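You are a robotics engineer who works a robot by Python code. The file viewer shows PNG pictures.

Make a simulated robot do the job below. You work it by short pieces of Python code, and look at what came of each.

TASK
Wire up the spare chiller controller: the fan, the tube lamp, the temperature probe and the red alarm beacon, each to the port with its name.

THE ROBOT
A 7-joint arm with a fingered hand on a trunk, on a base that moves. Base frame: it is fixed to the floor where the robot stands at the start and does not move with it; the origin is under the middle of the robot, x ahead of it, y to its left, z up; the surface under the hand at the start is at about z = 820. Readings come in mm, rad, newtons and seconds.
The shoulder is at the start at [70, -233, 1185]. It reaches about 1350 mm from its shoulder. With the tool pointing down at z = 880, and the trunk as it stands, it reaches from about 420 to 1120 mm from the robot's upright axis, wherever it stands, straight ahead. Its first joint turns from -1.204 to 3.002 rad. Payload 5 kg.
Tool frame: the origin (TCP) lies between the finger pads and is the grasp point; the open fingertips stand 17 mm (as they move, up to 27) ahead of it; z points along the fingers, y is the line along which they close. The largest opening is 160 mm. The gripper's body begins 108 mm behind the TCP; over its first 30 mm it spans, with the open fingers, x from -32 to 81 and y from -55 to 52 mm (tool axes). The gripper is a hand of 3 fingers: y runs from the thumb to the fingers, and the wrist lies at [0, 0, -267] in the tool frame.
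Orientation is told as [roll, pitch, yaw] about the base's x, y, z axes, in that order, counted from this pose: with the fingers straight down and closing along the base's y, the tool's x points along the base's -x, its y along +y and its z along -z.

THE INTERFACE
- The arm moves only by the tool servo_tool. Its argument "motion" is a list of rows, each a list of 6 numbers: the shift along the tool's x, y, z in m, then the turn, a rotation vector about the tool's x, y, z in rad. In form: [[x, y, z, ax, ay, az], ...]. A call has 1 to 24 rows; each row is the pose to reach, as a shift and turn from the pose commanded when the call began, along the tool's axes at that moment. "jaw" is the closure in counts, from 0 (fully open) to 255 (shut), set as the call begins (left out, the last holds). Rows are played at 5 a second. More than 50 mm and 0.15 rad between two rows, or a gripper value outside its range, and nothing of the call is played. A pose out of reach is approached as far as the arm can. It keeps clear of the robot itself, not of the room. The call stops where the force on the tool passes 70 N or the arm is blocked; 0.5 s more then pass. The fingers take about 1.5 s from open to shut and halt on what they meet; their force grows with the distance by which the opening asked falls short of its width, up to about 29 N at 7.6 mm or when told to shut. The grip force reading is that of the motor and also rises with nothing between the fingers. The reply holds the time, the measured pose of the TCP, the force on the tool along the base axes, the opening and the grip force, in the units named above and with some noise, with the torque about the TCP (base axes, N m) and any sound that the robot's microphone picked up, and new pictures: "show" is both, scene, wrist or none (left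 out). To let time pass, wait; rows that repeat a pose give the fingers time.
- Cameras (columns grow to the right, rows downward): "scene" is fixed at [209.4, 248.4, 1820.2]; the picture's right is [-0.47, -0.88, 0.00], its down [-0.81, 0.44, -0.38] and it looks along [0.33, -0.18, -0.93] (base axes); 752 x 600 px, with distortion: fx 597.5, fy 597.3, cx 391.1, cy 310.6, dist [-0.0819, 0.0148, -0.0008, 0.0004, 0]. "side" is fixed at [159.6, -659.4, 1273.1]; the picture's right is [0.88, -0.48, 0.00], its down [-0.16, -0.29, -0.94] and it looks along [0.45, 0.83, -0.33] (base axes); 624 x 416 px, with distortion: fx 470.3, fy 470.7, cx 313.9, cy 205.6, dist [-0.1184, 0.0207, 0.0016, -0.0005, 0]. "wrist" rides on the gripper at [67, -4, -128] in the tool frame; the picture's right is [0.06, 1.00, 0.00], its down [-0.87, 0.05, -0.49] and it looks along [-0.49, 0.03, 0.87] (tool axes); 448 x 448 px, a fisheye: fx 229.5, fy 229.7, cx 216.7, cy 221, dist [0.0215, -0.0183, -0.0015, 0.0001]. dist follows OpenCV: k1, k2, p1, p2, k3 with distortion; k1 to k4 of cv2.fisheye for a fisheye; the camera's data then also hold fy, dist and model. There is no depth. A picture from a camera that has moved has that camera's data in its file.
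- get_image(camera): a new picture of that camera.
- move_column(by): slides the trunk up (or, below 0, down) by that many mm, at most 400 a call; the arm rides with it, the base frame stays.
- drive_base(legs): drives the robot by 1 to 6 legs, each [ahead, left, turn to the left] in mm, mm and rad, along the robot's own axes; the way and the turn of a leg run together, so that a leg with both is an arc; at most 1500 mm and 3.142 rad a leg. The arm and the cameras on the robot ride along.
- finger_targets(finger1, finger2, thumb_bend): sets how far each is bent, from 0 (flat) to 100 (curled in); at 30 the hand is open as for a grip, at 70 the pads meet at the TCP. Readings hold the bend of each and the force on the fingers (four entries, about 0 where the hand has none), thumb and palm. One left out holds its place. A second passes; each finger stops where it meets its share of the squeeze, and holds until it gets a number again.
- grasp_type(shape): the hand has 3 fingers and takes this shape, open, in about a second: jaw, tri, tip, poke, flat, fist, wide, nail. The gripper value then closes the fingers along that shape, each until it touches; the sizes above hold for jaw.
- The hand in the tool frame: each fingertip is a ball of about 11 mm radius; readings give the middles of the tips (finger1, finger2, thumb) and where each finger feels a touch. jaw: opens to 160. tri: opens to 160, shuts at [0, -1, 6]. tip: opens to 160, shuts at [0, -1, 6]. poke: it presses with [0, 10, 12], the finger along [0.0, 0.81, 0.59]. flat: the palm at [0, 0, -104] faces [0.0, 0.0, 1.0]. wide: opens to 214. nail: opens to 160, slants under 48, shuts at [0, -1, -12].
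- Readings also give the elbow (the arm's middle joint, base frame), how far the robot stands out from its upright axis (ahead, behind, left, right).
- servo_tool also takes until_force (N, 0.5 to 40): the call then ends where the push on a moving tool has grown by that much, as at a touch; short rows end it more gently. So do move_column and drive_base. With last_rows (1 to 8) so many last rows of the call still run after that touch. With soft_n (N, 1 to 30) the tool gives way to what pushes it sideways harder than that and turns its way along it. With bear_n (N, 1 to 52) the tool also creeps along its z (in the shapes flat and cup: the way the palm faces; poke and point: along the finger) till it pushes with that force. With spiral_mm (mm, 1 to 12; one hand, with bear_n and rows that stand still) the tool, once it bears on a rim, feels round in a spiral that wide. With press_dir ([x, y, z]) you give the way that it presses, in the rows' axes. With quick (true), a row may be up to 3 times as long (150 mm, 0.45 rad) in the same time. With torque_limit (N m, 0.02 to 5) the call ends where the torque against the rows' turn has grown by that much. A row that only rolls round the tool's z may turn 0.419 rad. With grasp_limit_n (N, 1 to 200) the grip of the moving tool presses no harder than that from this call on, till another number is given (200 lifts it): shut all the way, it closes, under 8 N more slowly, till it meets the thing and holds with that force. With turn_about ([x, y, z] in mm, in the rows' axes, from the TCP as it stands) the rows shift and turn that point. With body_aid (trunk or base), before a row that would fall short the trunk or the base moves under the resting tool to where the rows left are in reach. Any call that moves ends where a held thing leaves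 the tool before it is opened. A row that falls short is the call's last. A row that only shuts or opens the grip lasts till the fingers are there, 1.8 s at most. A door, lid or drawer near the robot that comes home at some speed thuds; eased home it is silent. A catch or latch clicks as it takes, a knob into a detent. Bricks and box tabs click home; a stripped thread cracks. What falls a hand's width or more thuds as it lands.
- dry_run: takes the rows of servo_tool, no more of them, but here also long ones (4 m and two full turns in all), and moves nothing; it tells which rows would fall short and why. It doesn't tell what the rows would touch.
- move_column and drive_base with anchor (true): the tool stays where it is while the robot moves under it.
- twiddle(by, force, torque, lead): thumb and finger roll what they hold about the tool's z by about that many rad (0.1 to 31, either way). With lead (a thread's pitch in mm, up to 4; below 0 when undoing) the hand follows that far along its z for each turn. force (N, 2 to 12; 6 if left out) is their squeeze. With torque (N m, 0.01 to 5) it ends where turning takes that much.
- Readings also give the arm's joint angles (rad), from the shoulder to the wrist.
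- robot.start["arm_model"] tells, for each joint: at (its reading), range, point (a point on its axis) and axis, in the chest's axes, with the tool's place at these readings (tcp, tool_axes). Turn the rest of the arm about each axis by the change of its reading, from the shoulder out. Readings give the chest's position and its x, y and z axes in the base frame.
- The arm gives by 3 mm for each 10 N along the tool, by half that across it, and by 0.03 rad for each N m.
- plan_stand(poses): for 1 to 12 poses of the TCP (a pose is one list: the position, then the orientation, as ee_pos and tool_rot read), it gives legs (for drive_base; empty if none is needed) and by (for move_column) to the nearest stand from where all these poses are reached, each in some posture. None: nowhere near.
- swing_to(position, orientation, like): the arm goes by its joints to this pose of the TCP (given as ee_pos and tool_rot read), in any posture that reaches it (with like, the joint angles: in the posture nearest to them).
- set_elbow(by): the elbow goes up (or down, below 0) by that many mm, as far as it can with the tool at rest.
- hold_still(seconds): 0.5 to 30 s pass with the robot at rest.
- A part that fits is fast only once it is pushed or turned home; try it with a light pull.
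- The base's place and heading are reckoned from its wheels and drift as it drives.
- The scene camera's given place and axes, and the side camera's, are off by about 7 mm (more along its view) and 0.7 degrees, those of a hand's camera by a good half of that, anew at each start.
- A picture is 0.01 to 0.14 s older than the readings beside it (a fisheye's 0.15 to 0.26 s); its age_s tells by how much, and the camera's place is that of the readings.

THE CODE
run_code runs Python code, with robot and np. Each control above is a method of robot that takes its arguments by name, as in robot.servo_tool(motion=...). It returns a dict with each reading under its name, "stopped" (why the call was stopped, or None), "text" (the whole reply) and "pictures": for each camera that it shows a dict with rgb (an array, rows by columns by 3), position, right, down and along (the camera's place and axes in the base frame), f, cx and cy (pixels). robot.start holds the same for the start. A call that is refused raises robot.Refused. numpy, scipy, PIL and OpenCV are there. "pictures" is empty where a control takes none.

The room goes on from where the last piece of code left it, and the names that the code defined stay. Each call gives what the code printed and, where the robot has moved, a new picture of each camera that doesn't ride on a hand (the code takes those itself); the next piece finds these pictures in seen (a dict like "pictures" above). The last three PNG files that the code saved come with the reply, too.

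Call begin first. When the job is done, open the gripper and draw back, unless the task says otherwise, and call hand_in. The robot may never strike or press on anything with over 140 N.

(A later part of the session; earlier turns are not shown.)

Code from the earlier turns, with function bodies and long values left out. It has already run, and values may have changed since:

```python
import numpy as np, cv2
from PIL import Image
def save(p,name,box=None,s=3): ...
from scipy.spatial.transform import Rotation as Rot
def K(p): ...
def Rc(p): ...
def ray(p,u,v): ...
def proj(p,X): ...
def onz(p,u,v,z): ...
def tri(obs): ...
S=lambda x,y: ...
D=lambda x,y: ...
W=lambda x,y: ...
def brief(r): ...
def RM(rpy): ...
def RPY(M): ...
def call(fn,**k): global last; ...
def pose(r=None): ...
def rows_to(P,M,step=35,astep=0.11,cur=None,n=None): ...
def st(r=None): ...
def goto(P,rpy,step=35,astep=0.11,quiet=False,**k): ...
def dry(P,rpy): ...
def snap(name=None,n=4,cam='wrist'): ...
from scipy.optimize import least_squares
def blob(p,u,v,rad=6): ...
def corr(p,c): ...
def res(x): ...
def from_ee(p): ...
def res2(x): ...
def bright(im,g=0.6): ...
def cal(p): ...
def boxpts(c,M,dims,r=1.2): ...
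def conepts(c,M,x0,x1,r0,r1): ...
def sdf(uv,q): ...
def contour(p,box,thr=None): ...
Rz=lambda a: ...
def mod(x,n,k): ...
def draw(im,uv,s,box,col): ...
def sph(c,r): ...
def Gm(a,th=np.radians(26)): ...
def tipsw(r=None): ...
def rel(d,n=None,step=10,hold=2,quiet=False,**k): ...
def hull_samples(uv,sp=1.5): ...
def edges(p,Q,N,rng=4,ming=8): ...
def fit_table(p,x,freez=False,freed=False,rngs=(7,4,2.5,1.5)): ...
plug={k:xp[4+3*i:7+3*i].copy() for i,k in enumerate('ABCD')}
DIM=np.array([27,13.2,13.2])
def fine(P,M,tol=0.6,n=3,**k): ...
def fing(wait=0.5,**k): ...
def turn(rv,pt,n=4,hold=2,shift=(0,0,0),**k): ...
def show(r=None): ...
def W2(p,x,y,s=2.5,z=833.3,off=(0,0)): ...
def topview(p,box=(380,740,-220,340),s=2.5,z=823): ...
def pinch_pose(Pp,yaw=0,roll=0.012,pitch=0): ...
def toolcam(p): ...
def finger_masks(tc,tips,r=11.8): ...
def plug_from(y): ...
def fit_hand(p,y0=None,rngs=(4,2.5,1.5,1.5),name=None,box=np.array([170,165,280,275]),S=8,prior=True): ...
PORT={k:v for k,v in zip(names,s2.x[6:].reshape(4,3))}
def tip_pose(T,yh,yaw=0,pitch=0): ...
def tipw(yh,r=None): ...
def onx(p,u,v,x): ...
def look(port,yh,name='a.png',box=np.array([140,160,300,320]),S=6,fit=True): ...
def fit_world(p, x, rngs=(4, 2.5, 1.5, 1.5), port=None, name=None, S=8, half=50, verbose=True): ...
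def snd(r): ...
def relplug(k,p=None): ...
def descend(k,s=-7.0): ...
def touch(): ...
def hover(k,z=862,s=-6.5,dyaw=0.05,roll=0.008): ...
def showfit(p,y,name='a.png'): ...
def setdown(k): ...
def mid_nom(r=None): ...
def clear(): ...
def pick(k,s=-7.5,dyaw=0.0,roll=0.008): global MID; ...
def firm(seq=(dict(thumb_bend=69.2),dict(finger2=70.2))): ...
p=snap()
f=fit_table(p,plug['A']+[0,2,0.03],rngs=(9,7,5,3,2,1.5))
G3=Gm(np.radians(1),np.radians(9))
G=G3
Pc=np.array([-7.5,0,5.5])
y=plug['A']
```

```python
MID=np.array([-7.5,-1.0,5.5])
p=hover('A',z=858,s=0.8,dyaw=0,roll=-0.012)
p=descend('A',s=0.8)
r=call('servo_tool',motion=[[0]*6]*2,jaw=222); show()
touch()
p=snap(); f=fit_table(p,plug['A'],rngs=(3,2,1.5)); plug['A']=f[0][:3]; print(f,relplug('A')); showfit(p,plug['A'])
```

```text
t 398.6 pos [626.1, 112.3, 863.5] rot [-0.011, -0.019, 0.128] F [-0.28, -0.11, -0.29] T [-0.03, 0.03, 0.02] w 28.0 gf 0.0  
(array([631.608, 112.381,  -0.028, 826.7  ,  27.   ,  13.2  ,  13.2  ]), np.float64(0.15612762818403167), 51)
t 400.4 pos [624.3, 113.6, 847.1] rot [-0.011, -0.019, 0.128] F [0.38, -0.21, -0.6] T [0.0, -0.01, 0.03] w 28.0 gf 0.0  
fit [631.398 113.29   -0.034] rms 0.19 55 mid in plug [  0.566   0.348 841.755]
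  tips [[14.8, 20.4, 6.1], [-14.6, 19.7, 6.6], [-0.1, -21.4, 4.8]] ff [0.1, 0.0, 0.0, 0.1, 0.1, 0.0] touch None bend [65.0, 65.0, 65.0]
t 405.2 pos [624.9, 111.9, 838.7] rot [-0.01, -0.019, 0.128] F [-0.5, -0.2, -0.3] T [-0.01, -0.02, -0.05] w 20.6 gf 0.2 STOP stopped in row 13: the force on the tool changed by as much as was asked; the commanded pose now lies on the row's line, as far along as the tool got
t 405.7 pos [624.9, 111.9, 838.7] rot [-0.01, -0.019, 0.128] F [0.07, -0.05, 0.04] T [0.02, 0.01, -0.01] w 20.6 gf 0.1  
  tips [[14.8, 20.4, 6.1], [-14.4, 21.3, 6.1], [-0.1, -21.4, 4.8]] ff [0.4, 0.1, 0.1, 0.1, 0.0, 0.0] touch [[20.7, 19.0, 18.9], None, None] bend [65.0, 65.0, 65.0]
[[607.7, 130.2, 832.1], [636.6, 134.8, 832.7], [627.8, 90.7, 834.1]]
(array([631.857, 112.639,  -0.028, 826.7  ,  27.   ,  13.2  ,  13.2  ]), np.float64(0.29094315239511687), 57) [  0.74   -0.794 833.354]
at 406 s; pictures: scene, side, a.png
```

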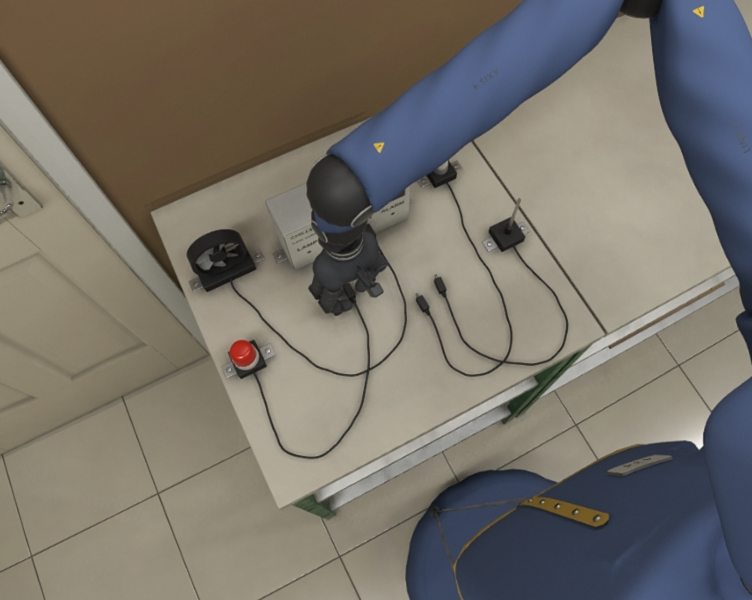

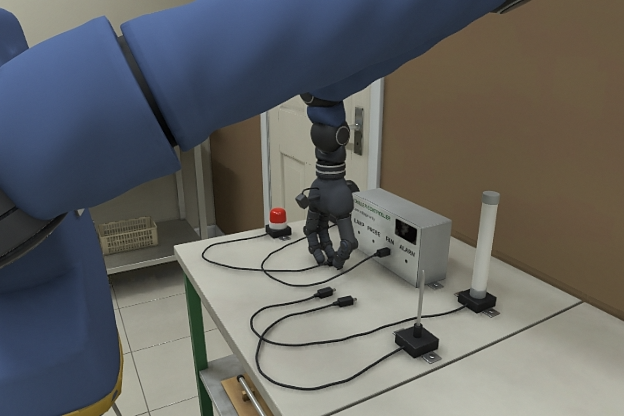

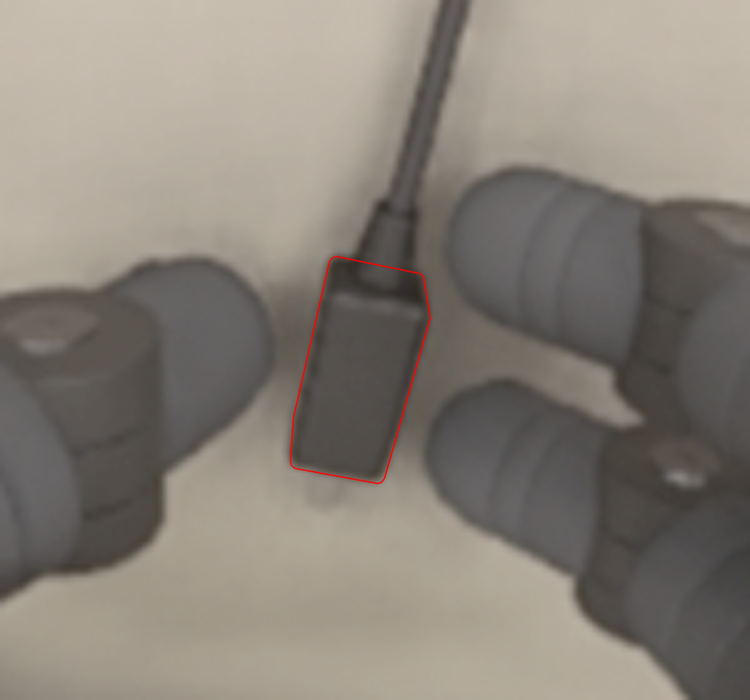

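```python
r=call('servo_tool',motion=[[0]*6]*8,jaw=255,grasp_limit_n=7); st(); show()
r=call('hold_still',seconds=1); st(); show()
p=snap(); save(bright(p['rgb'],.6),'a.png',(160,150,300,280),6)
```

```text
t 408.4 pos [623.9, 111.4, 839.8] rot [-0.011, -0.019, 0.128] F [-0.11, 0.13, 0.39] T [-0.01, 0.02, -0.01] w 7.7 gf 7.1  
  tips [[14.7, 13.0, 6.4], [-15.2, 14.6, 6.7], [-0.1, -16.2, 4.7]] ff [2.5, 4.1, 0.0, 0.1, 7.1, 0.0] touch [[13.6, 4.4, 9.6], [-13.8, 4.7, 5.3], [-1.5, -7.4, 5.2]] bend [69.0, 68.0, 67.0]
t 409.4 pos [623.9, 111.4, 839.8] rot [-0.011, -0.019, 0.128] F [-0.05, -0.24, -0.15] T [-0.02, 0.03, 0.01] w 7.7 gf 7.4  
  tips [[14.7, 13.0, 6.4], [-15.2, 14.6, 6.7], [-0.1, -16.2, 4.7]] ff [2.4, 4.1, 0.1, 0.0, 7.2, 0.0] touch [[13.8, 5.0, 10.5], [-13.6, 4.6, 6.0], [-1.0, -7.3, 5.4]] bend [69.0, 68.0, 67.0]
at 410 s; pictures: scene, side, a.png
```

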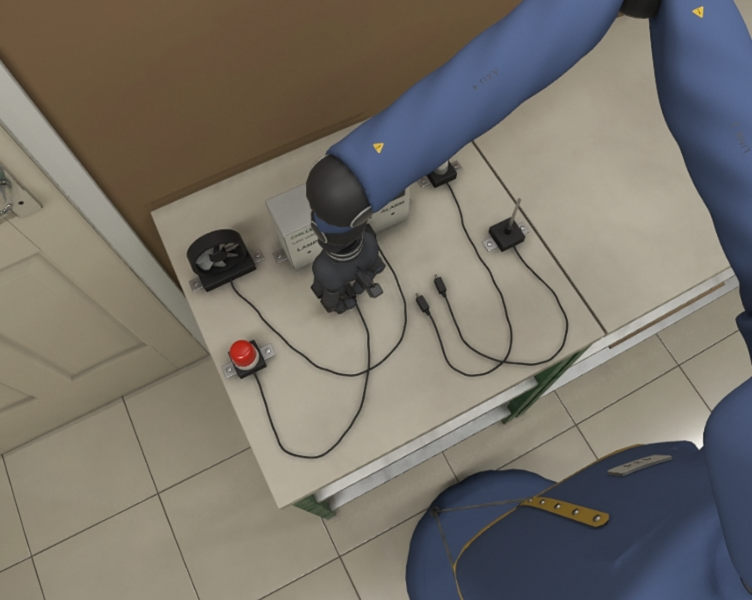

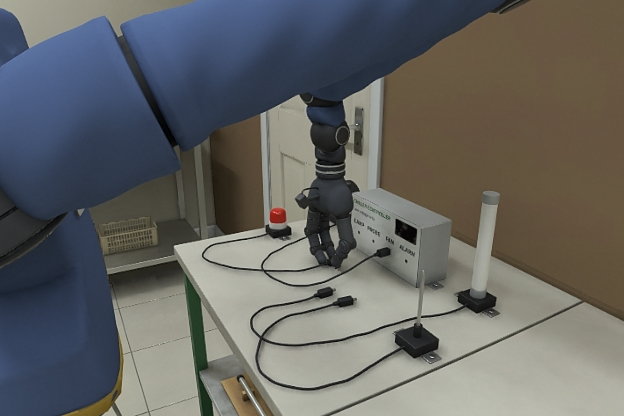

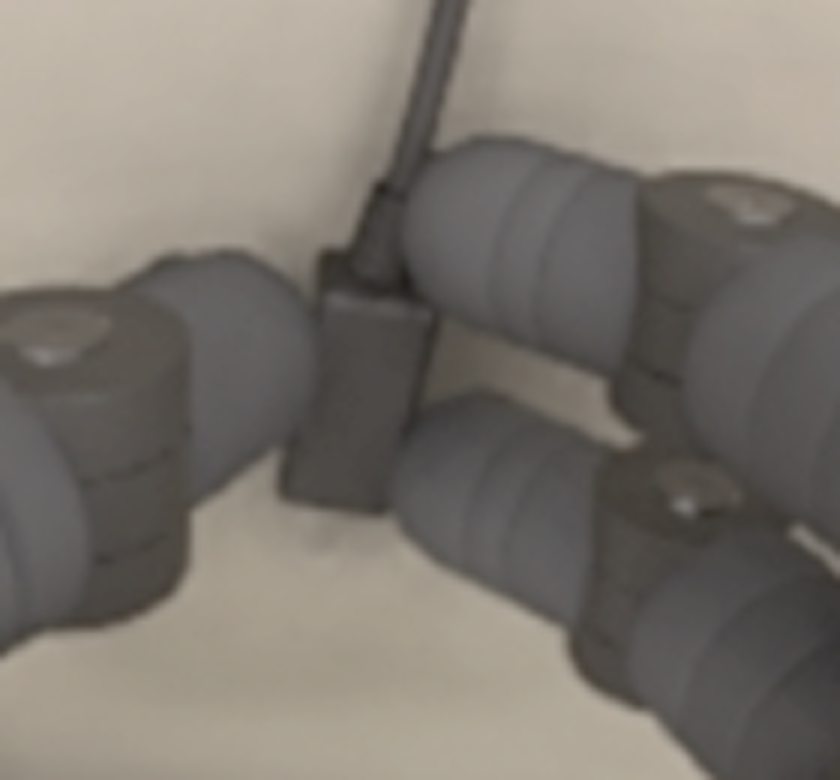

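```python
def finger_masks(tc,tips,r=11.6):
    f1,f2,th=[np.array(t) for t in tips]
    return [proj(tc,np.r_[sph(f2,r),sph(f2+[0,17,-15],12.5)]),proj(tc,np.r_[sph(th,r+.3),sph(th+[0,-13,-20],13)]),proj(tc,np.r_[sph(f1,r),sph(f1+[0,17,-15],12.5)])]
def freef(fm): return lambda Q:np.all([sdf(m,Q)>0.3 for m in fm],0)
def plug_from(y): return y[:3],G@Rot.from_euler('ZYX',y[3:6]).as_matrix()
def fit_hand(p,y0=None,rngs=(4,2.5,1.5,1.5),name=None,box=np.array([170,165,280,275]),S=7,s0=-0.8):
    tc=toolcam(p); tips=p['tips']; mid=(tips[1]+tips[2])/2
    y=np.r_[mid+G@[s0,0,-6.5],0,0,0] if y0 is None else np.array(y0,float)
    free=freef(finger_masks(tc,tips))
    def parts(y):
        c,M=plug_from(y)
        return proj(tc,boxpts(c,M,DIM,0.8)),proj(tc,conepts(c,M,-13.5,-23.5,4.1,2.9)),proj(tc,np.array([[-13.5,-4.5,6.0],[-13.5,4.5,6.0]])@M.T+c),c,M
    E=lambda Q,N,rg,mg: edges(p,Q,N,rg,mg) if len(Q) else np.zeros((0,2))
    for rg in rngs:
        b,cn,e,c,M=parts(y); cab=proj(tc,conepts(c,M,-23,-40,2.6,3.5))
        Q,N=hull_samples(b,0.8); ok=free(Q)&(sdf(cn,Q)>1)&(sdf(cab,Q)>0); q1=E(Q[ok],N[ok],rg,5)
        Q,N=hull_samples(cn,0.8); ok=free(Q)&(sdf(b,Q)>1)&(sdf(cab,Q)>-0.3); q2=E(Q[ok],N[ok],rg,5)
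        t=(e[1]-e[0])/np.linalg.norm(e[1]-e[0]); n=np.array([-t[1],t[0]])
        if n@(proj(tc,c+M@[13,0,6])-e[0])<0: n=-n
        Q=e[0]+np.linspace(0,1,12)[:,None]*(e[1]-e[0]); Q=Q[free(Q)]; q3=E(Q,np.tile(n,(len(Q),1)),rg,1.5)
        ya=y.copy()
        def f(z):
            b,cn,e,c,M=parts(ya+z-10); t=(e[1]-e[0])/np.linalg.norm(e[1]-e[0]); n=np.array([-t[1],t[0]]); m=M.T@(mid-c)
            return np.r_[sdf(b,q1),sdf(cn,q2) if len(q2) else [],(q3-e[0])@n,m[1]*.4,(m[2]-6.5)*.8]
        s=least_squares(f,np.full(6,10.),loss='soft_l1',f_scale=0.3,x_scale=[1,1,1,.03,.03,.03],diff_step=1e-6); y=ya+s.x-10
    b,cn,e,c,M=parts(y)
    print('inhand ypr deg',np.degrees(y[3:]).round(1),'pinch in plug',(M.T@(mid-c)).round(1),'f2 in plug',(M.T@(tips[1]-c)).round(1),'tip(tool)',(c+M@[22,0,0]).round(1),'rms %.2f'%np.std(s.fun),len(q1),len(q2),len(q3))
    im=cv2.resize(bright(p['rgb'],.55)[box[1]:box[3],box[0]:box[2]],None,fx=S,fy=S,interpolation=cv2.INTER_CUBIC)
    draw(im,b,S,box,(255,0,0));draw(im,cn,S,box,(0,255,0));draw(im,proj(tc,conepts(c,M,13.5,22,2.75,2.0)),S,box,(0,0,255))
    for q in np.r_[q1,q2,q3]: cv2.circle(im,tuple((((q-box[:2])+.5)*S-.5).round().astype(int)),1,(255,255,0),-1)
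    if name: Image.fromarray(im).save(name)
    return y,im
rel([0,0,4],n=4); show()
p=snap(); yh,im=fit_hand(p); ims=[im]
for lim in [11,15]:
    r=call('servo_tool',motion=[[0]*6]*6,jaw=255,grasp_limit_n=lim); st(); show()
    p=snap(); yh,im=fit_hand(p,yh); ims.append(im)
    if abs(np.degrees(yh[4]))>6: break
save(np.hstack(ims),'a.png',None,0.8)
```

```text
t 411.2 pos [623.4, 111.9, 843.2] rot [-0.011, -0.019, 0.128] F [-0.33, 0.14, 0.53] T [-0.01, 0.02, -0.01] w 7.7 gf 6.7  
  tips [[14.7, 13.0, 6.4], [-15.2, 14.6, 6.7], [-0.1, -16.2, 4.7]] ff [2.3, 4.1, 0.1, 0.1, 6.9, 0.0] touch [[13.7, 4.7, 9.3], [-14.4, 5.1, 6.0], [-1.0, -7.3, 5.1]] bend [69.0, 68.0, 67.0]
inhand ypr deg [ 1.2  0.4 -1.2] pinch in plug [2.  1.1 4.1] f2 in plug [ 7.4 17.4  3.6] tip(tool) [-27.2  -4.7  10.3] rms 0.35 52 12 11
t 413.0 pos [623.3, 111.9, 843.2] rot [-0.011, -0.019, 0.128] F [-0.09, 0.06, -0.24] T [0.02, 0.03, -0.01] w 6.7 gf 11.0  
  tips [[14.7, 13.0, 6.4], [-15.2, 14.6, 6.7], [-0.1, -15.1, 5.5]] ff [3.5, 6.0, 0.1, 0.1, 9.8, 0.0] touch [[12.7, 5.7, 10.6], [-14.6, 5.8, 5.4], [-0.1, -6.4, 4.8]] bend [69.0, 68.0, 68.0]
inhand ypr deg [ 0.9 -0.7 -4.2] pinch in plug [2.  1.4 3.6] f2 in plug [ 7.3 17.2  4.2] tip(tool) [-27.2  -4.7   9.7] rms 0.34 48 12 10
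t 414.8 pos [623.3, 112.0, 843.6] rot [-0.01, -0.019, 0.128] F [-0.18, 0.33, 0.4] T [0.01, 0.01, 0.02] w 6.0 gf 14.8  
  tips [[15.0, 9.6, 4.4], [-15.2, 14.6, 6.7], [0.1, -12.6, 4.0]] ff [4.7, 7.9, 0.1, 0.0, 11.7, 0.0] touch [[14.3, 5.3, 14.8], [-13.8, 5.7, 5.3], [-2.6, -6.0, 5.4]] bend [71.0, 68.0, 68.0]
inhand ypr deg [ -0.2  -7.8 -18. ] pinch in plug [0.2 1.3 6.1] f2 in plug [ 5.4 15.9  8.7] tip(tool) [-29.   -5.7   8.1] rms 0.18 41 14 3
at 415 s; pictures: scene, side, a.png
```

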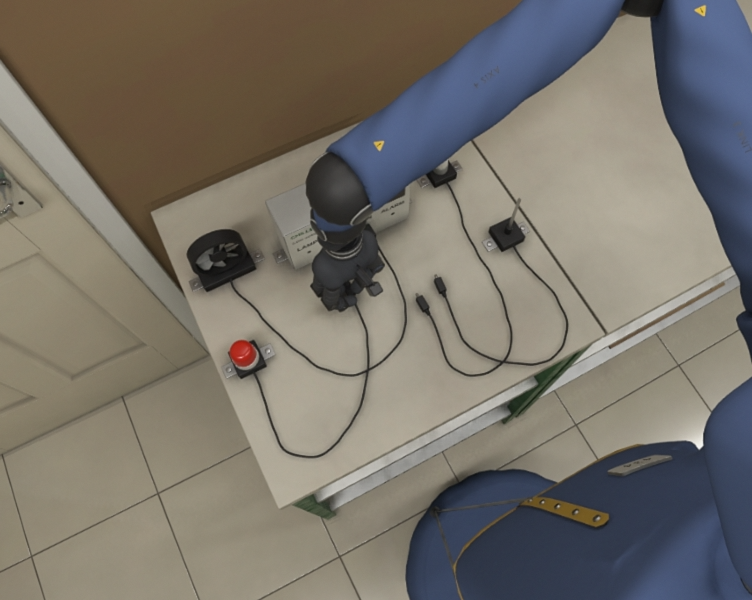

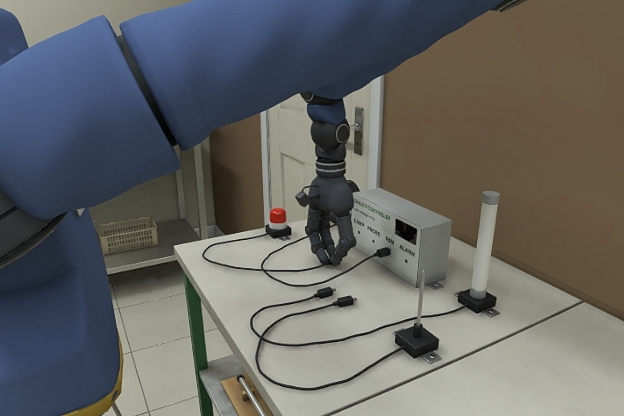

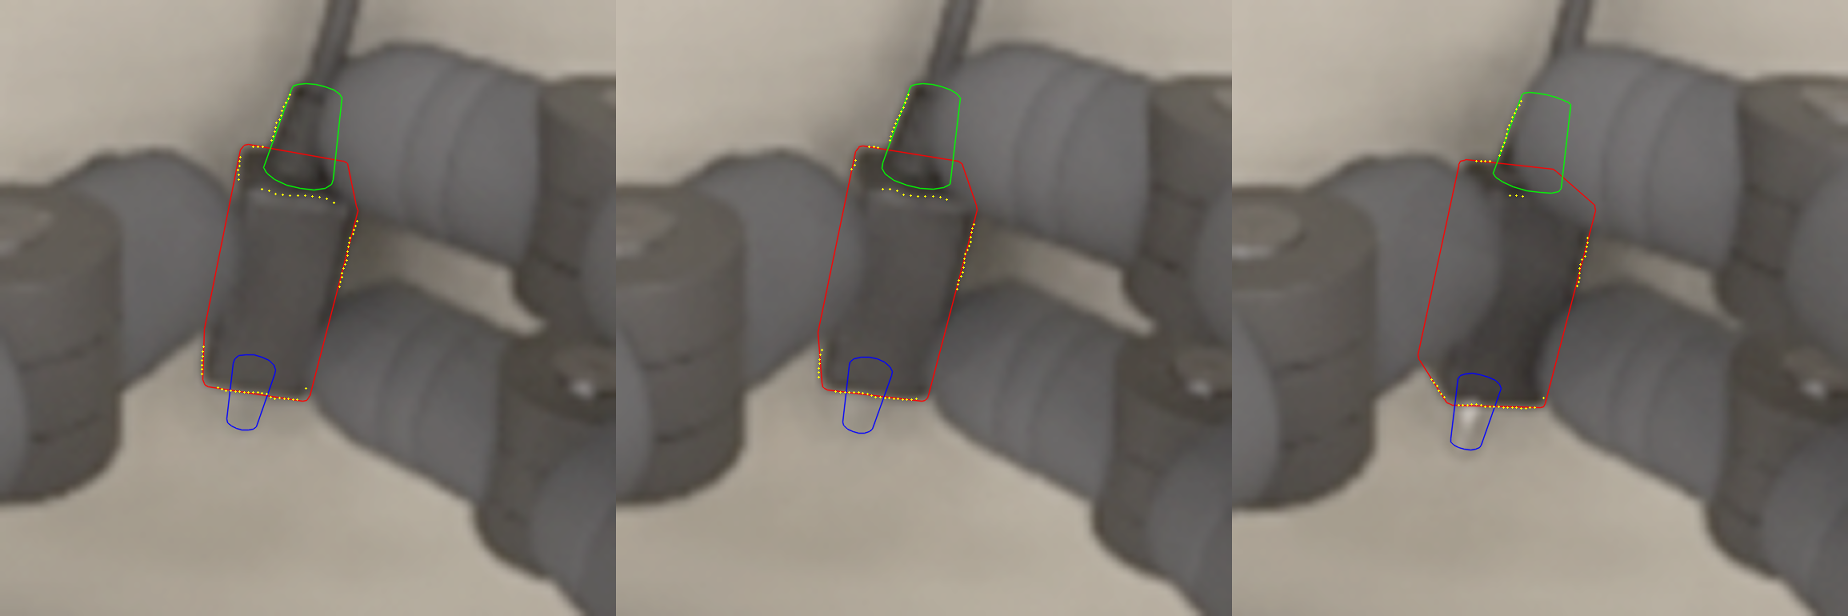

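```python
def jaw(j,n=3,**k):
    r=call('servo_tool',motion=[[0]*6]*n,jaw=j,**k); st(); show(); return r
rel([0,0,-3],n=3,until_force=2)
jaw(215)
rel([0,0,6],n=2)
p=snap(); f=fit_table(p,plug['A'],rngs=(7,5,3,2,1.5)); plug['A']=f[0][:3]; print(f,relplug('A')); showfit(p,plug['A'])
def pick3(k,s=0.3,lim=10.5,dyaw=0):
    p=hover(k,z=847,s=s,dyaw=dyaw,roll=-0.014)
    p=descend(k,s=s)
    jaw(222,2)
    touch()
    p=snap(); f=fit_table(p,plug[k],rngs=(3,2,1.5)); plug[k]=f[0][:3]; print(f,relplug(k))
    jaw(255,8,grasp_limit_n=7); jaw(255,6,grasp_limit_n=lim)
    rel([0,0,6],n=4); show()
    p=snap(); return fit_hand(p,name='b.png')[0]
```

```text
t 416.5 pos [623.6, 111.7, 843.7] rot [-0.01, -0.019, 0.128] F [-0.2, 0.4, 2.2] T [0.04, 0.05, -0.03] w 6.0 gf 15.4 STOP stopped in row 4: the force on the tool changed by as much as was asked; the commanded pose now lies on the row's line, as far along as the tool got
t 418.1 pos [623.6, 111.8, 843.3] rot [-0.011, -0.019, 0.128] F [0.03, 0.04, 0.56] T [0.01, 0.0, -0.01] w 24.2 gf 0.1  
  tips [[14.7, 21.6, 5.9], [-15.8, 23.9, 5.7], [0.7, -24.3, 4.8]] ff [0.1, 0.1, 0.0, 0.1, 0.0, 0.1] touch None bend [64.0, 63.0, 64.0]
t 419.0 pos [624.3, 112.8, 849.2] rot [-0.011, -0.019, 0.128] F [0.19, -0.08, -0.12] T [-0.02, -0.01, -0.01] w 24.2 gf 0.1  
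(array([633.962, 112.03 ,  -0.045, 826.7  ,  27.   ,  13.2  ,  13.2  ]), np.float64(0.22732543220634446), 54) [ -2.115   0.593 843.855]
at 420 s; pictures: scene, side, a.png
```

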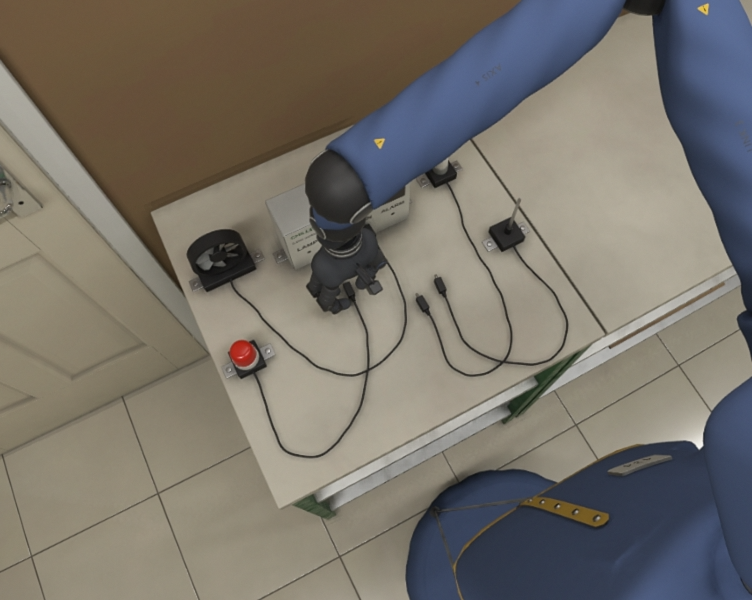

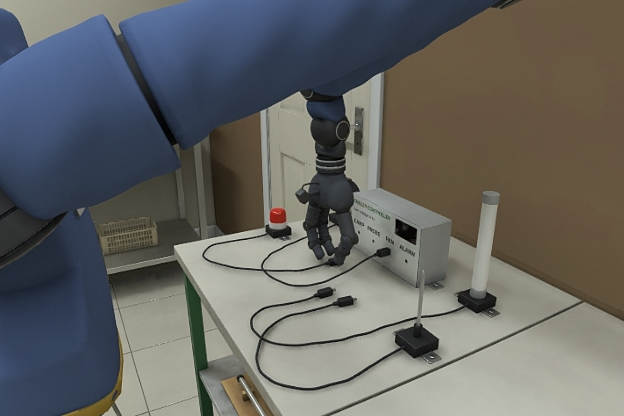

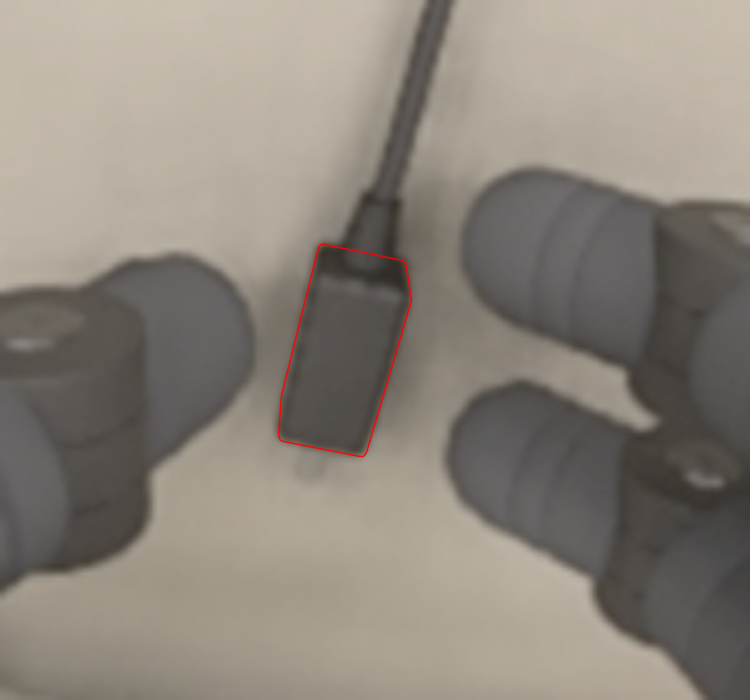

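```python
assert f[1]<0.4 and abs(f[0][2])<0.2
yh=pick3('A')
```

```text
t 420.2 pos [627.7, 111.3, 851.2] rot [-0.019, -0.01, 0.11] F [0.35, -0.37, -0.21] T [0.0, -0.02, -0.01] w 24.2 gf 0.1  
(array([634.604, 112.213,  -0.046, 826.7  ,  27.   ,  13.2  ,  13.2  ]), np.float64(0.17082319182752329), 53)
t 421.6 pos [627.5, 112.0, 848.0] rot [-0.017, -0.013, 0.109] F [-0.2, 0.06, -0.27] T [-0.03, -0.01, -0.01] w 24.2 gf 0.1  
fit [635.379 111.727  -0.05 ] rms 0.18 55 mid in plug [ -0.235  -0.002 842.516]
t 422.6 pos [627.5, 112.1, 847.9] rot [-0.017, -0.013, 0.109] F [0.36, 0.01, 0.42] T [0.05, -0.02, -0.02] w 20.2 gf 0.0  
  tips [[15.3, 20.9, 6.0], [-14.8, 21.7, 6.4], [-0.4, -22.0, 4.9]] ff [0.1, 0.1, 0.0, 0.0, 0.0, 0.0] touch None bend [65.0, 65.0, 65.0]
t 426.1 pos [627.4, 112.6, 839.5] rot [-0.017, -0.011, 0.11] F [-0.4, 0.0, 0.5] T [0.0, 0.0, 0.02] w 20.3 gf 0.0 STOP stopped in row 14: the force on the tool changed by as much as was asked; the commanded pose now lies on the row's line, as far along as the tool got
t 426.6 pos [627.4, 112.6, 839.9] rot [-0.017, -0.011, 0.11] F [0.1, -0.22, 1.17] T [0.03, 0.06, 0.0] w 19.5 gf 0.0  
  tips [[15.3, 20.9, 6.0], [-14.8, 21.7, 6.4], [-0.4, -22.0, 4.9]] ff [1.4, 0.0, 0.1, 0.0, 0.0, 0.0] touch [[21.6, 18.6, 18.7], None, None] bend [65.0, 65.0, 65.0]
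[[610.0, 131.6, 833.4], [639.8, 135.7, 833.3], [630.3, 90.7, 835.4]]
(array([635.816, 112.631,  -0.048, 826.7  ,  27.   ,  13.2  ,  13.2  ]), np.float64(0.3027138654390185), 55) [ -0.772  -0.225 834.501]
t 429.4 pos [627.4, 112.7, 840.0] rot [-0.017, -0.011, 0.11] F [0.03, 0.74, 2.34] T [-0.03, 0.0, 0.01] w 5.2 gf 6.7  
  tips [[14.7, 13.9, 7.7], [-15.5, 15.0, 7.4], [0.8, -15.0, 4.8]] ff [3.6, 4.8, 0.0, 0.1, 8.7, 0.1] touch [[15.4, 6.3, 10.8], [-14.2, 7.0, 6.8], [-1.5, -4.6, 5.6]] bend [68.0, 67.0, 69.0]
t 430.8 pos [626.7, 112.8, 838.6] rot [-0.017, -0.011, 0.11] F [-0.24, 0.36, 2.51] T [0.02, 0.06, 0.03] w 5.0 gf 10.2  
  tips [[14.7, 13.9, 7.7], [-15.5, 15.0, 7.4], [0.3, -14.1, 5.6]] ff [4.9, 6.7, 0.1, 0.0, 12.1, 0.0] touch [[14.7, 6.2, 10.1], [-14.3, 6.9, 6.4], [-1.3, -5.1, 6.3]] bend [68.0, 67.0, 69.0]
t 432.1 pos [626.2, 112.1, 845.1] rot [-0.018, -0.015, 0.11] F [0.02, 0.09, 0.19] T [0.02, 0.02, 0.02] w 4.6 gf 10.5  
  tips [[14.7, 13.9, 7.7], [-15.8, 15.9, 7.6], [0.3, -14.1, 5.6]] ff [3.8, 6.7, 0.1, 0.2, 11.7, 0.1] touch [[15.1, 6.6, 11.1], [-14.4, 7.9, 6.4], [-0.1, -4.4, 5.6]] bend [68.0, 67.0, 69.0]
inhand ypr deg [ 3.2 -0.  -3.5] pinch in plug [1.6 0.9 2.7] f2 in plug [ 8.1 16.6  2.8] tip(tool) [-27.9  -2.2   9.6] rms 0.48 44 12 12
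at 433 s; pictures: scene, side, b.png
```

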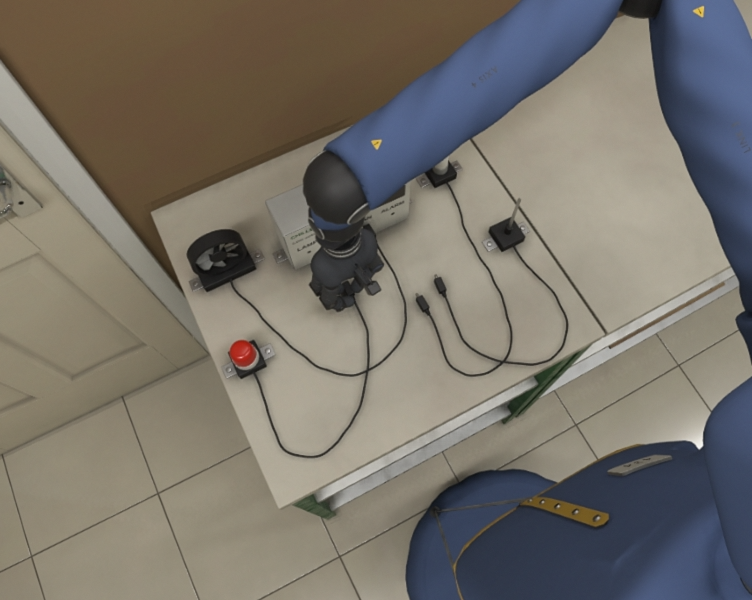

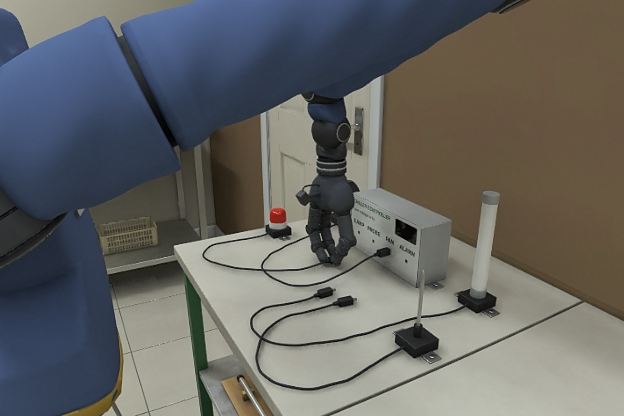

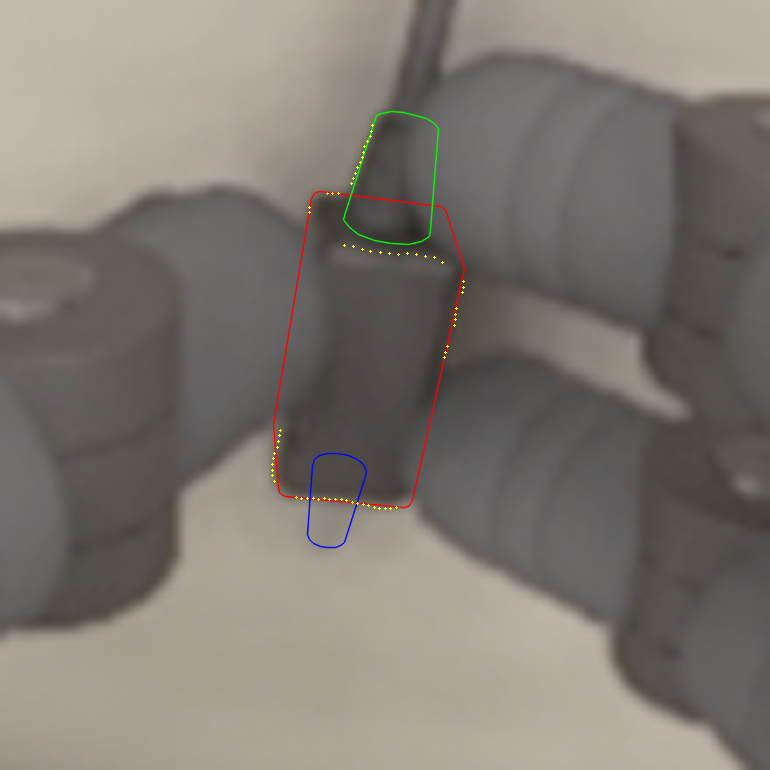

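```python
import inspect
def fit_hand(p,y0=None,rngs=(4,2.5,1.5,1.5),name=None,box=np.array([170,165,280,275]),S=7,s0=-0.8,zp=6.3):
    tc=toolcam(p); tips=p['tips']; mid=(tips[1]+tips[2])/2
    y=np.r_[mid+G@[s0,0,-zp],0,0,0,0] if y0 is None else np.r_[np.array(y0,float)[:6],0]
    free=freef(finger_masks(tc,tips))
    def parts(y):
        c,M=plug_from(y); d=DIM+y[6]
        return proj(tc,boxpts(c,M,d,0.8)),proj(tc,conepts(c,M,-13.5,-23.5,4.1+y[6]/2,2.9+y[6]/2)),proj(tc,np.array([[-13.5,-4.5,6.0],[-13.5,4.5,6.0]])@M.T+c),c,M
    E=lambda Q,N,rg,mg: edges(p,Q,N,rg,mg) if len(Q) else np.zeros((0,2))
    for rg in rngs:
        b,cn,e,c,M=parts(y); cab=proj(tc,conepts(c,M,-23,-40,2.6,3.5))
        Q,N=hull_samples(b,0.8); ok=free(Q)&(sdf(cn,Q)>1)&(sdf(cab,Q)>0); q1=E(Q[ok],N[ok],rg,5)
        Q,N=hull_samples(cn,0.8); ok=free(Q)&(sdf(b,Q)>1)&(sdf(cab,Q)>-0.3); q2=E(Q[ok],N[ok],rg,5)
        t=(e[1]-e[0])/np.linalg.norm(e[1]-e[0]); n=np.array([-t[1],t[0]])
        if n@(proj(tc,c+M@[13,0,6])-e[0])<0: n=-n
        Q=e[0]+np.linspace(0,1,12)[:,None]*(e[1]-e[0]); Q=Q[free(Q)]; q3=E(Q,np.tile(n,(len(Q),1)),rg,1.5)
        ya=y.copy()
        def f(z):
            yy=ya+z-10; b,cn,e,c,M=parts(yy); t=(e[1]-e[0])/np.linalg.norm(e[1]-e[0]); n=np.array([-t[1],t[0]]); m=M.T@(mid-c)
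            return np.r_[sdf(b,q1),sdf(cn,q2) if len(q2) else [],(q3-e[0])@n,m[1]*.3,[(m[2]-zp)*.6]*15,yy[6]]
        s=least_squares(f,np.full(7,10.),loss='soft_l1',f_scale=0.3,x_scale=[1,1,1,.03,.03,.03,1],diff_step=1e-6); y=ya+s.x-10
    b,cn,e,c,M=parts(y)
    print('inhand ypr deg',np.degrees(y[3:6]).round(1),'pinch in plug',(M.T@(mid-c)).round(1),'f2 in plug',(M.T@(tips[1]-c)).round(1),'tip(tool)',(c+M@[22,0,0]).round(1),'grow %.2f rms %.2f'%(y[6],np.std(s.fun)),len(q1),len(q2),len(q3))
    im=cv2.resize(bright(p['rgb'],.55)[box[1]:box[3],box[0]:box[2]],None,fx=S,fy=S,interpolation=cv2.INTER_CUBIC)
    draw(im,b,S,box,(255,0,0));draw(im,cn,S,box,(0,255,0));draw(im,proj(tc,conepts(c,M,13.5,22,2.75,2.0)),S,box,(0,0,255))
    for q in np.r_[q1,q2,q3]: cv2.circle(im,tuple((((q-box[:2])+.5)*S-.5).round().astype(int)),1,(255,255,0),-1)
    if name: Image.fromarray(im).save(name)
    return y[:6],im
yh,_=fit_hand(p)
rel([0,0,55],step=8); show()
goto(*tip_pose([665,-20,895],yh),step=12,astep=0.05); show()
p=snap(); yh,_=fit_hand(p,yh,name='b.png')
goto(*tip_pose(PORT['ALARM']-[20,0,0],yh),step=8,astep=0.05,until_force=3); show()
yh,H,p=look('ALARM',yh)
```

```text
inhand ypr deg [0.2 4.8 2.3] pinch in plug [3.5 3.  6.3] f2 in plug [ 8.  28.1  5.3] tip(tool) [-24.6  -5.6  13.5] grow -0.63 rms 0.24 111 23 12
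t 434.5 pos [627.1, 111.9, 900.0] rot [-0.018, -0.015, 0.11] F [-0.19, 0.03, 0.17] T [0.02, 0.0, -0.01] w 4.6 gf 10.0  
  tips [[14.7, 13.9, 7.7], [-15.8, 15.9, 7.6], [0.3, -14.1, 5.6]] ff [3.7, 6.6, 0.1, 0.0, 11.6, 0.1] touch [[15.4, 5.8, 11.6], [-14.4, 7.9, 6.2], [-0.8, -4.9, 5.8]] bend [68.0, 67.0, 69.0]
t 437.3 pos [638.1, -17.2, 905.8] rot [-0.012, -0.095, 0.157] F [-0.37, 0.13, -0.07] T [0.01, 0.0, 0.0] w 4.6 gf 10.7  
  tips [[14.7, 13.9, 7.7], [-15.8, 15.9, 7.6], [0.3, -14.1, 5.6]] ff [3.6, 6.6, 0.0, 0.1, 11.5, 0.0] touch [[14.9, 5.9, 10.9], [-14.6, 8.2, 5.5], [-1.1, -5.2, 5.8]] bend [68.0, 67.0, 69.0]
inhand ypr deg [ 0.9 -1.6 -3.6] pinch in plug [-0.4  0.7  6.3] f2 in plug [ 5.5 16.7  6.2] tip(tool) [-29.8  -3.3  12.6] grow 0.50 rms 0.49 45 8 9
t 439.9 pos [667.7, -22.5, 879.4] rot [-0.003, 0.003, 0.142] F [0.1, 0.4, -0.36] T [-0.01, 0.02, -0.03] w 4.6 gf 10.6  
  tips [[14.7, 13.9, 7.7], [-15.8, 15.9, 7.6], [0.3, -14.1, 5.6]] ff [3.5, 6.7, 0.0, 0.0, 11.4, 0.0] touch [[14.9, 5.4, 11.5], [-14.1, 7.4, 5.8], [-0.8, -4.8, 5.7]] bend [68.0, 67.0, 69.0]
inhand ypr deg [ 3.1 -2.3 -0.3] pinch in plug [-0.2  0.5  6.3] f2 in plug [ 6.2 16.2  5.2] tip(tool) [-29.9  -1.9  12.4] grow 0.52 rms 0.23 50 11 12
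tip [697.7 -20.1 866.9] axis [0.999 0.039 0.02 ]
   ALARM seen [717.3 -21.1 867.4] d [ 0.  -0.8  1.6]
at 440 s; pictures: scene, side, b.png, a.png
```

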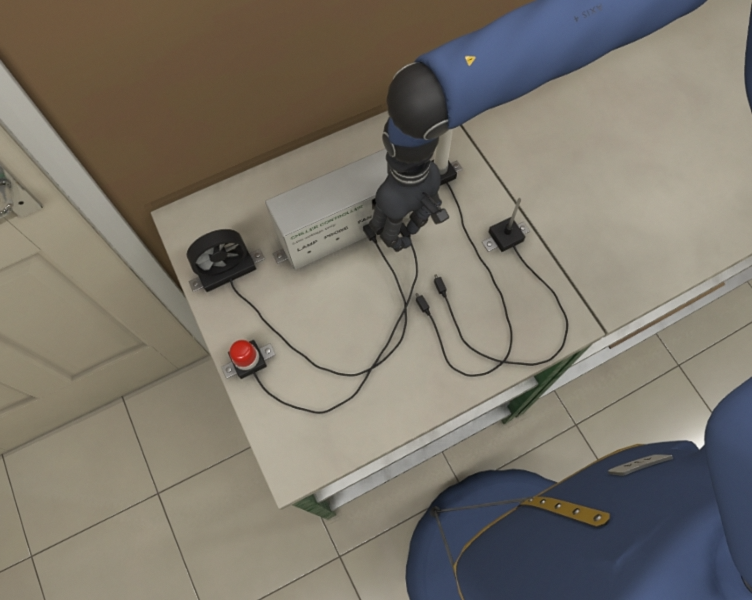

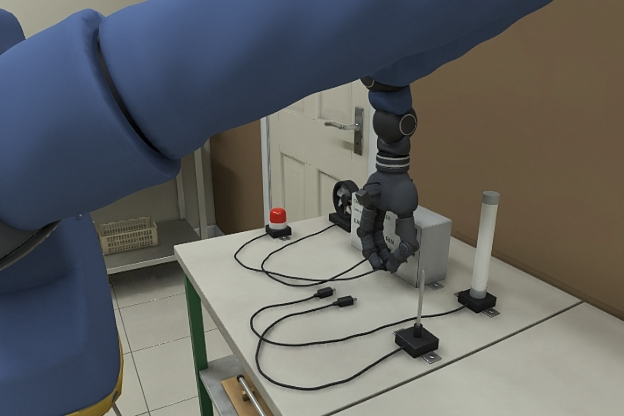

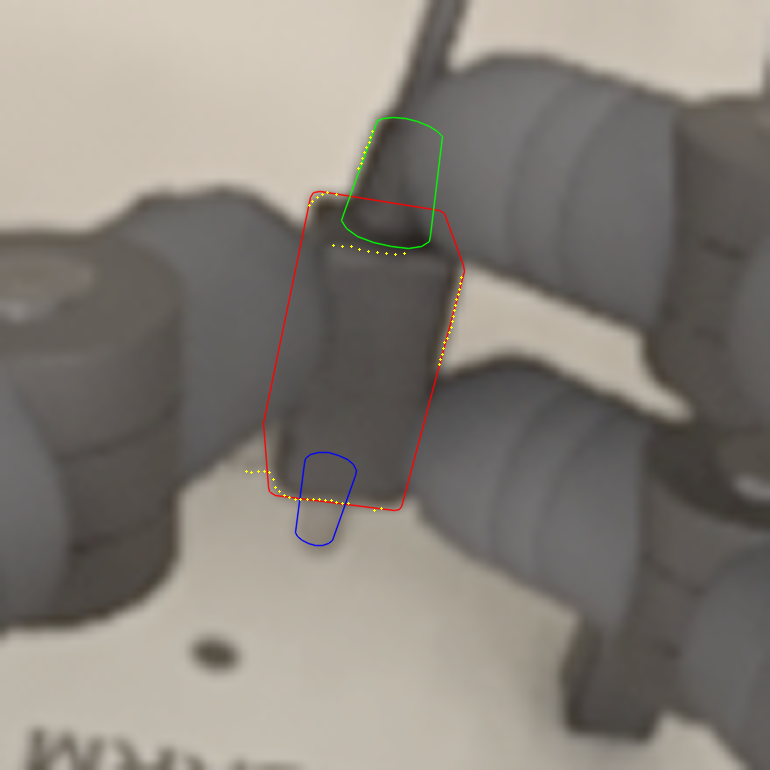

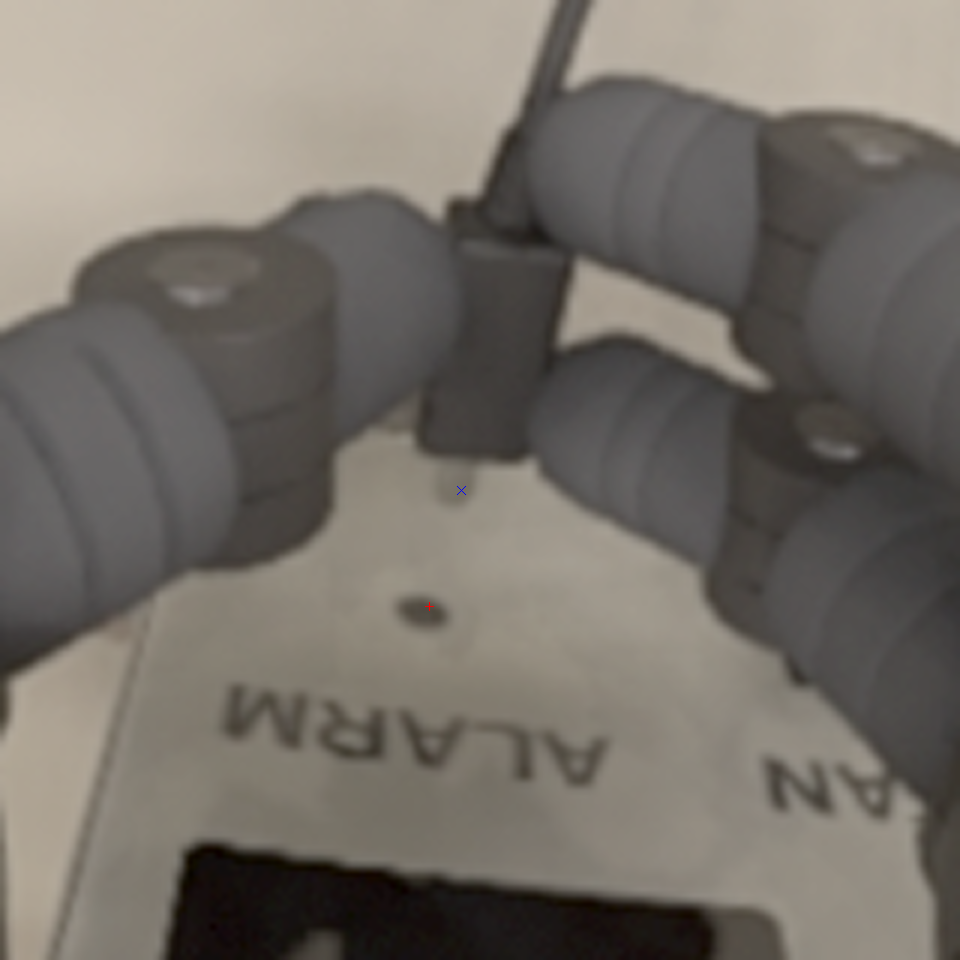

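```python
PORT['ALARM']=np.array([717.6,-20.8,865.9])
c,Mp=plug_from(yh); print(c)
yh[3]=np.radians(2.2); yh[4]=np.radians(-1.6)
goto(*tip_pose(PORT['ALARM']-[4.5,0,0],yh),step=4,astep=0.05,until_force=3); show()
y2,H,p=look('ALARM',yh,box=np.array([170,190,270,290]),S=9,fit=False); 
```

```text
[-8.068  0.388 12.883]
t 441.9 pos [683.7, -21.3, 876.7] rot [0.007, 0.012, 0.116] F [0.02, -0.15, 0.12] T [-0.03, 0.0, 0.01] w 4.6 gf 10.8  
  tips [[14.7, 13.9, 7.7], [-15.8, 15.9, 7.6], [0.3, -14.1, 5.6]] ff [3.7, 6.8, 0.0, 0.0, 11.4, 0.0] touch [[16.0, 5.7, 10.3], [-14.1, 8.3, 6.2], [-0.8, -5.3, 6.0]] bend [68.0, 67.0, 69.0]
tip [713.6 -20.  863.6] axis [ 1.    -0.003 -0.002]
at 442 s; pictures: scene, side, a.png
```

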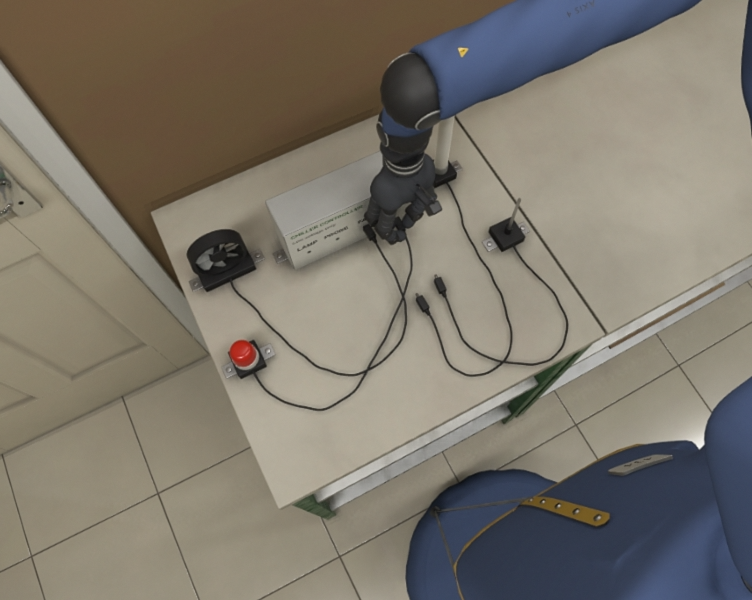

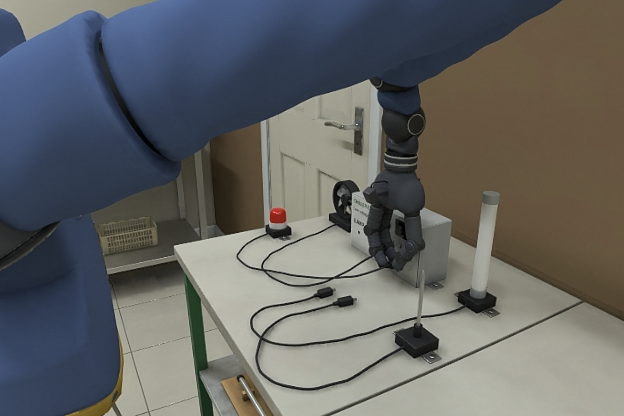

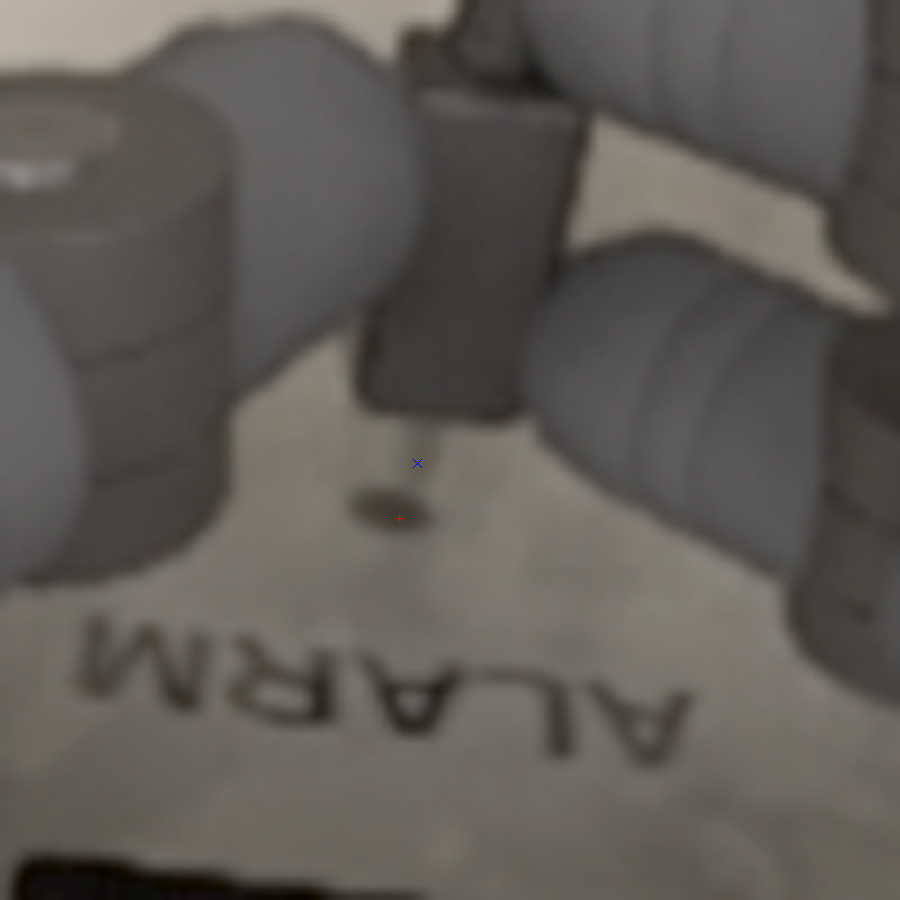

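```python
rel([1.5,-0.6,2.2],n=3,hold=2); print(tipw(yh)[0])
r=rel([5,0,0],n=10,hold=0,until_force=2.5); show(); print(tipw(yh)[0])
y2,H,p=look('ALARM',yh,box=np.array([170,170,280,290]),S=8); st(); show()
```

```text
t 443.5 pos [684.8, -21.5, 879.7] rot [0.007, 0.012, 0.116] F [0.15, -0.09, -0.39] T [-0.01, 0.01, 0.01] w 4.6 gf 10.6  
[714.604 -20.17  866.674]
t 445.5 pos [688.0, -22.3, 879.3] rot [0.007, 0.012, 0.116] F [-0.7, 0.2, -1.0] T [0.0, 0.03, -0.01] w 4.6 gf 11.2 STOP stopped in row 7: the force on the tool changed by as much as was asked; the commanded pose now lies on the row's line, as far along as the tool got
  tips [[14.7, 13.9, 7.7], [-15.8, 15.9, 7.6], [0.3, -14.1, 5.6]] ff [3.8, 6.6, 0.0, 0.0, 11.2, 0.0] touch [[14.0, 7.9, 11.6], [-14.0, 7.6, 5.5], [-0.7, -4.8, 5.1]] bend [68.0, 67.0, 69.0]
[717.804 -20.97  866.274]
inhand ypr deg [ 2.9 -2.2 -1.3] pinch in plug [-0.1  0.4  6.3] f2 in plug [ 6.3 16.2  5.5] tip(tool) [-29.8  -2.   12.4] grow 0.54 rms 0.18 49 11 12
tip [717.7 -20.8 866.5] axis [1.    0.01  0.008]
t 446.0 pos [688.0, -22.3, 879.3] rot [0.007, 0.012, 0.116] F [-1.13, 0.61, -0.41] T [0.0, 0.03, -0.02] w 4.6 gf 10.8  
  tips [[14.7, 13.9, 7.7], [-15.8, 15.9, 7.6], [0.3, -14.1, 5.6]] ff [3.8, 6.7, 0.0, 0.0, 11.1, 0.0] touch [[13.3, 7.3, 11.2], [-14.1, 8.2, 5.9], [-0.8, -4.7, 5.7]] bend [68.0, 67.0, 69.0]
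at 446 s; pictures: scene, side, a.png
```

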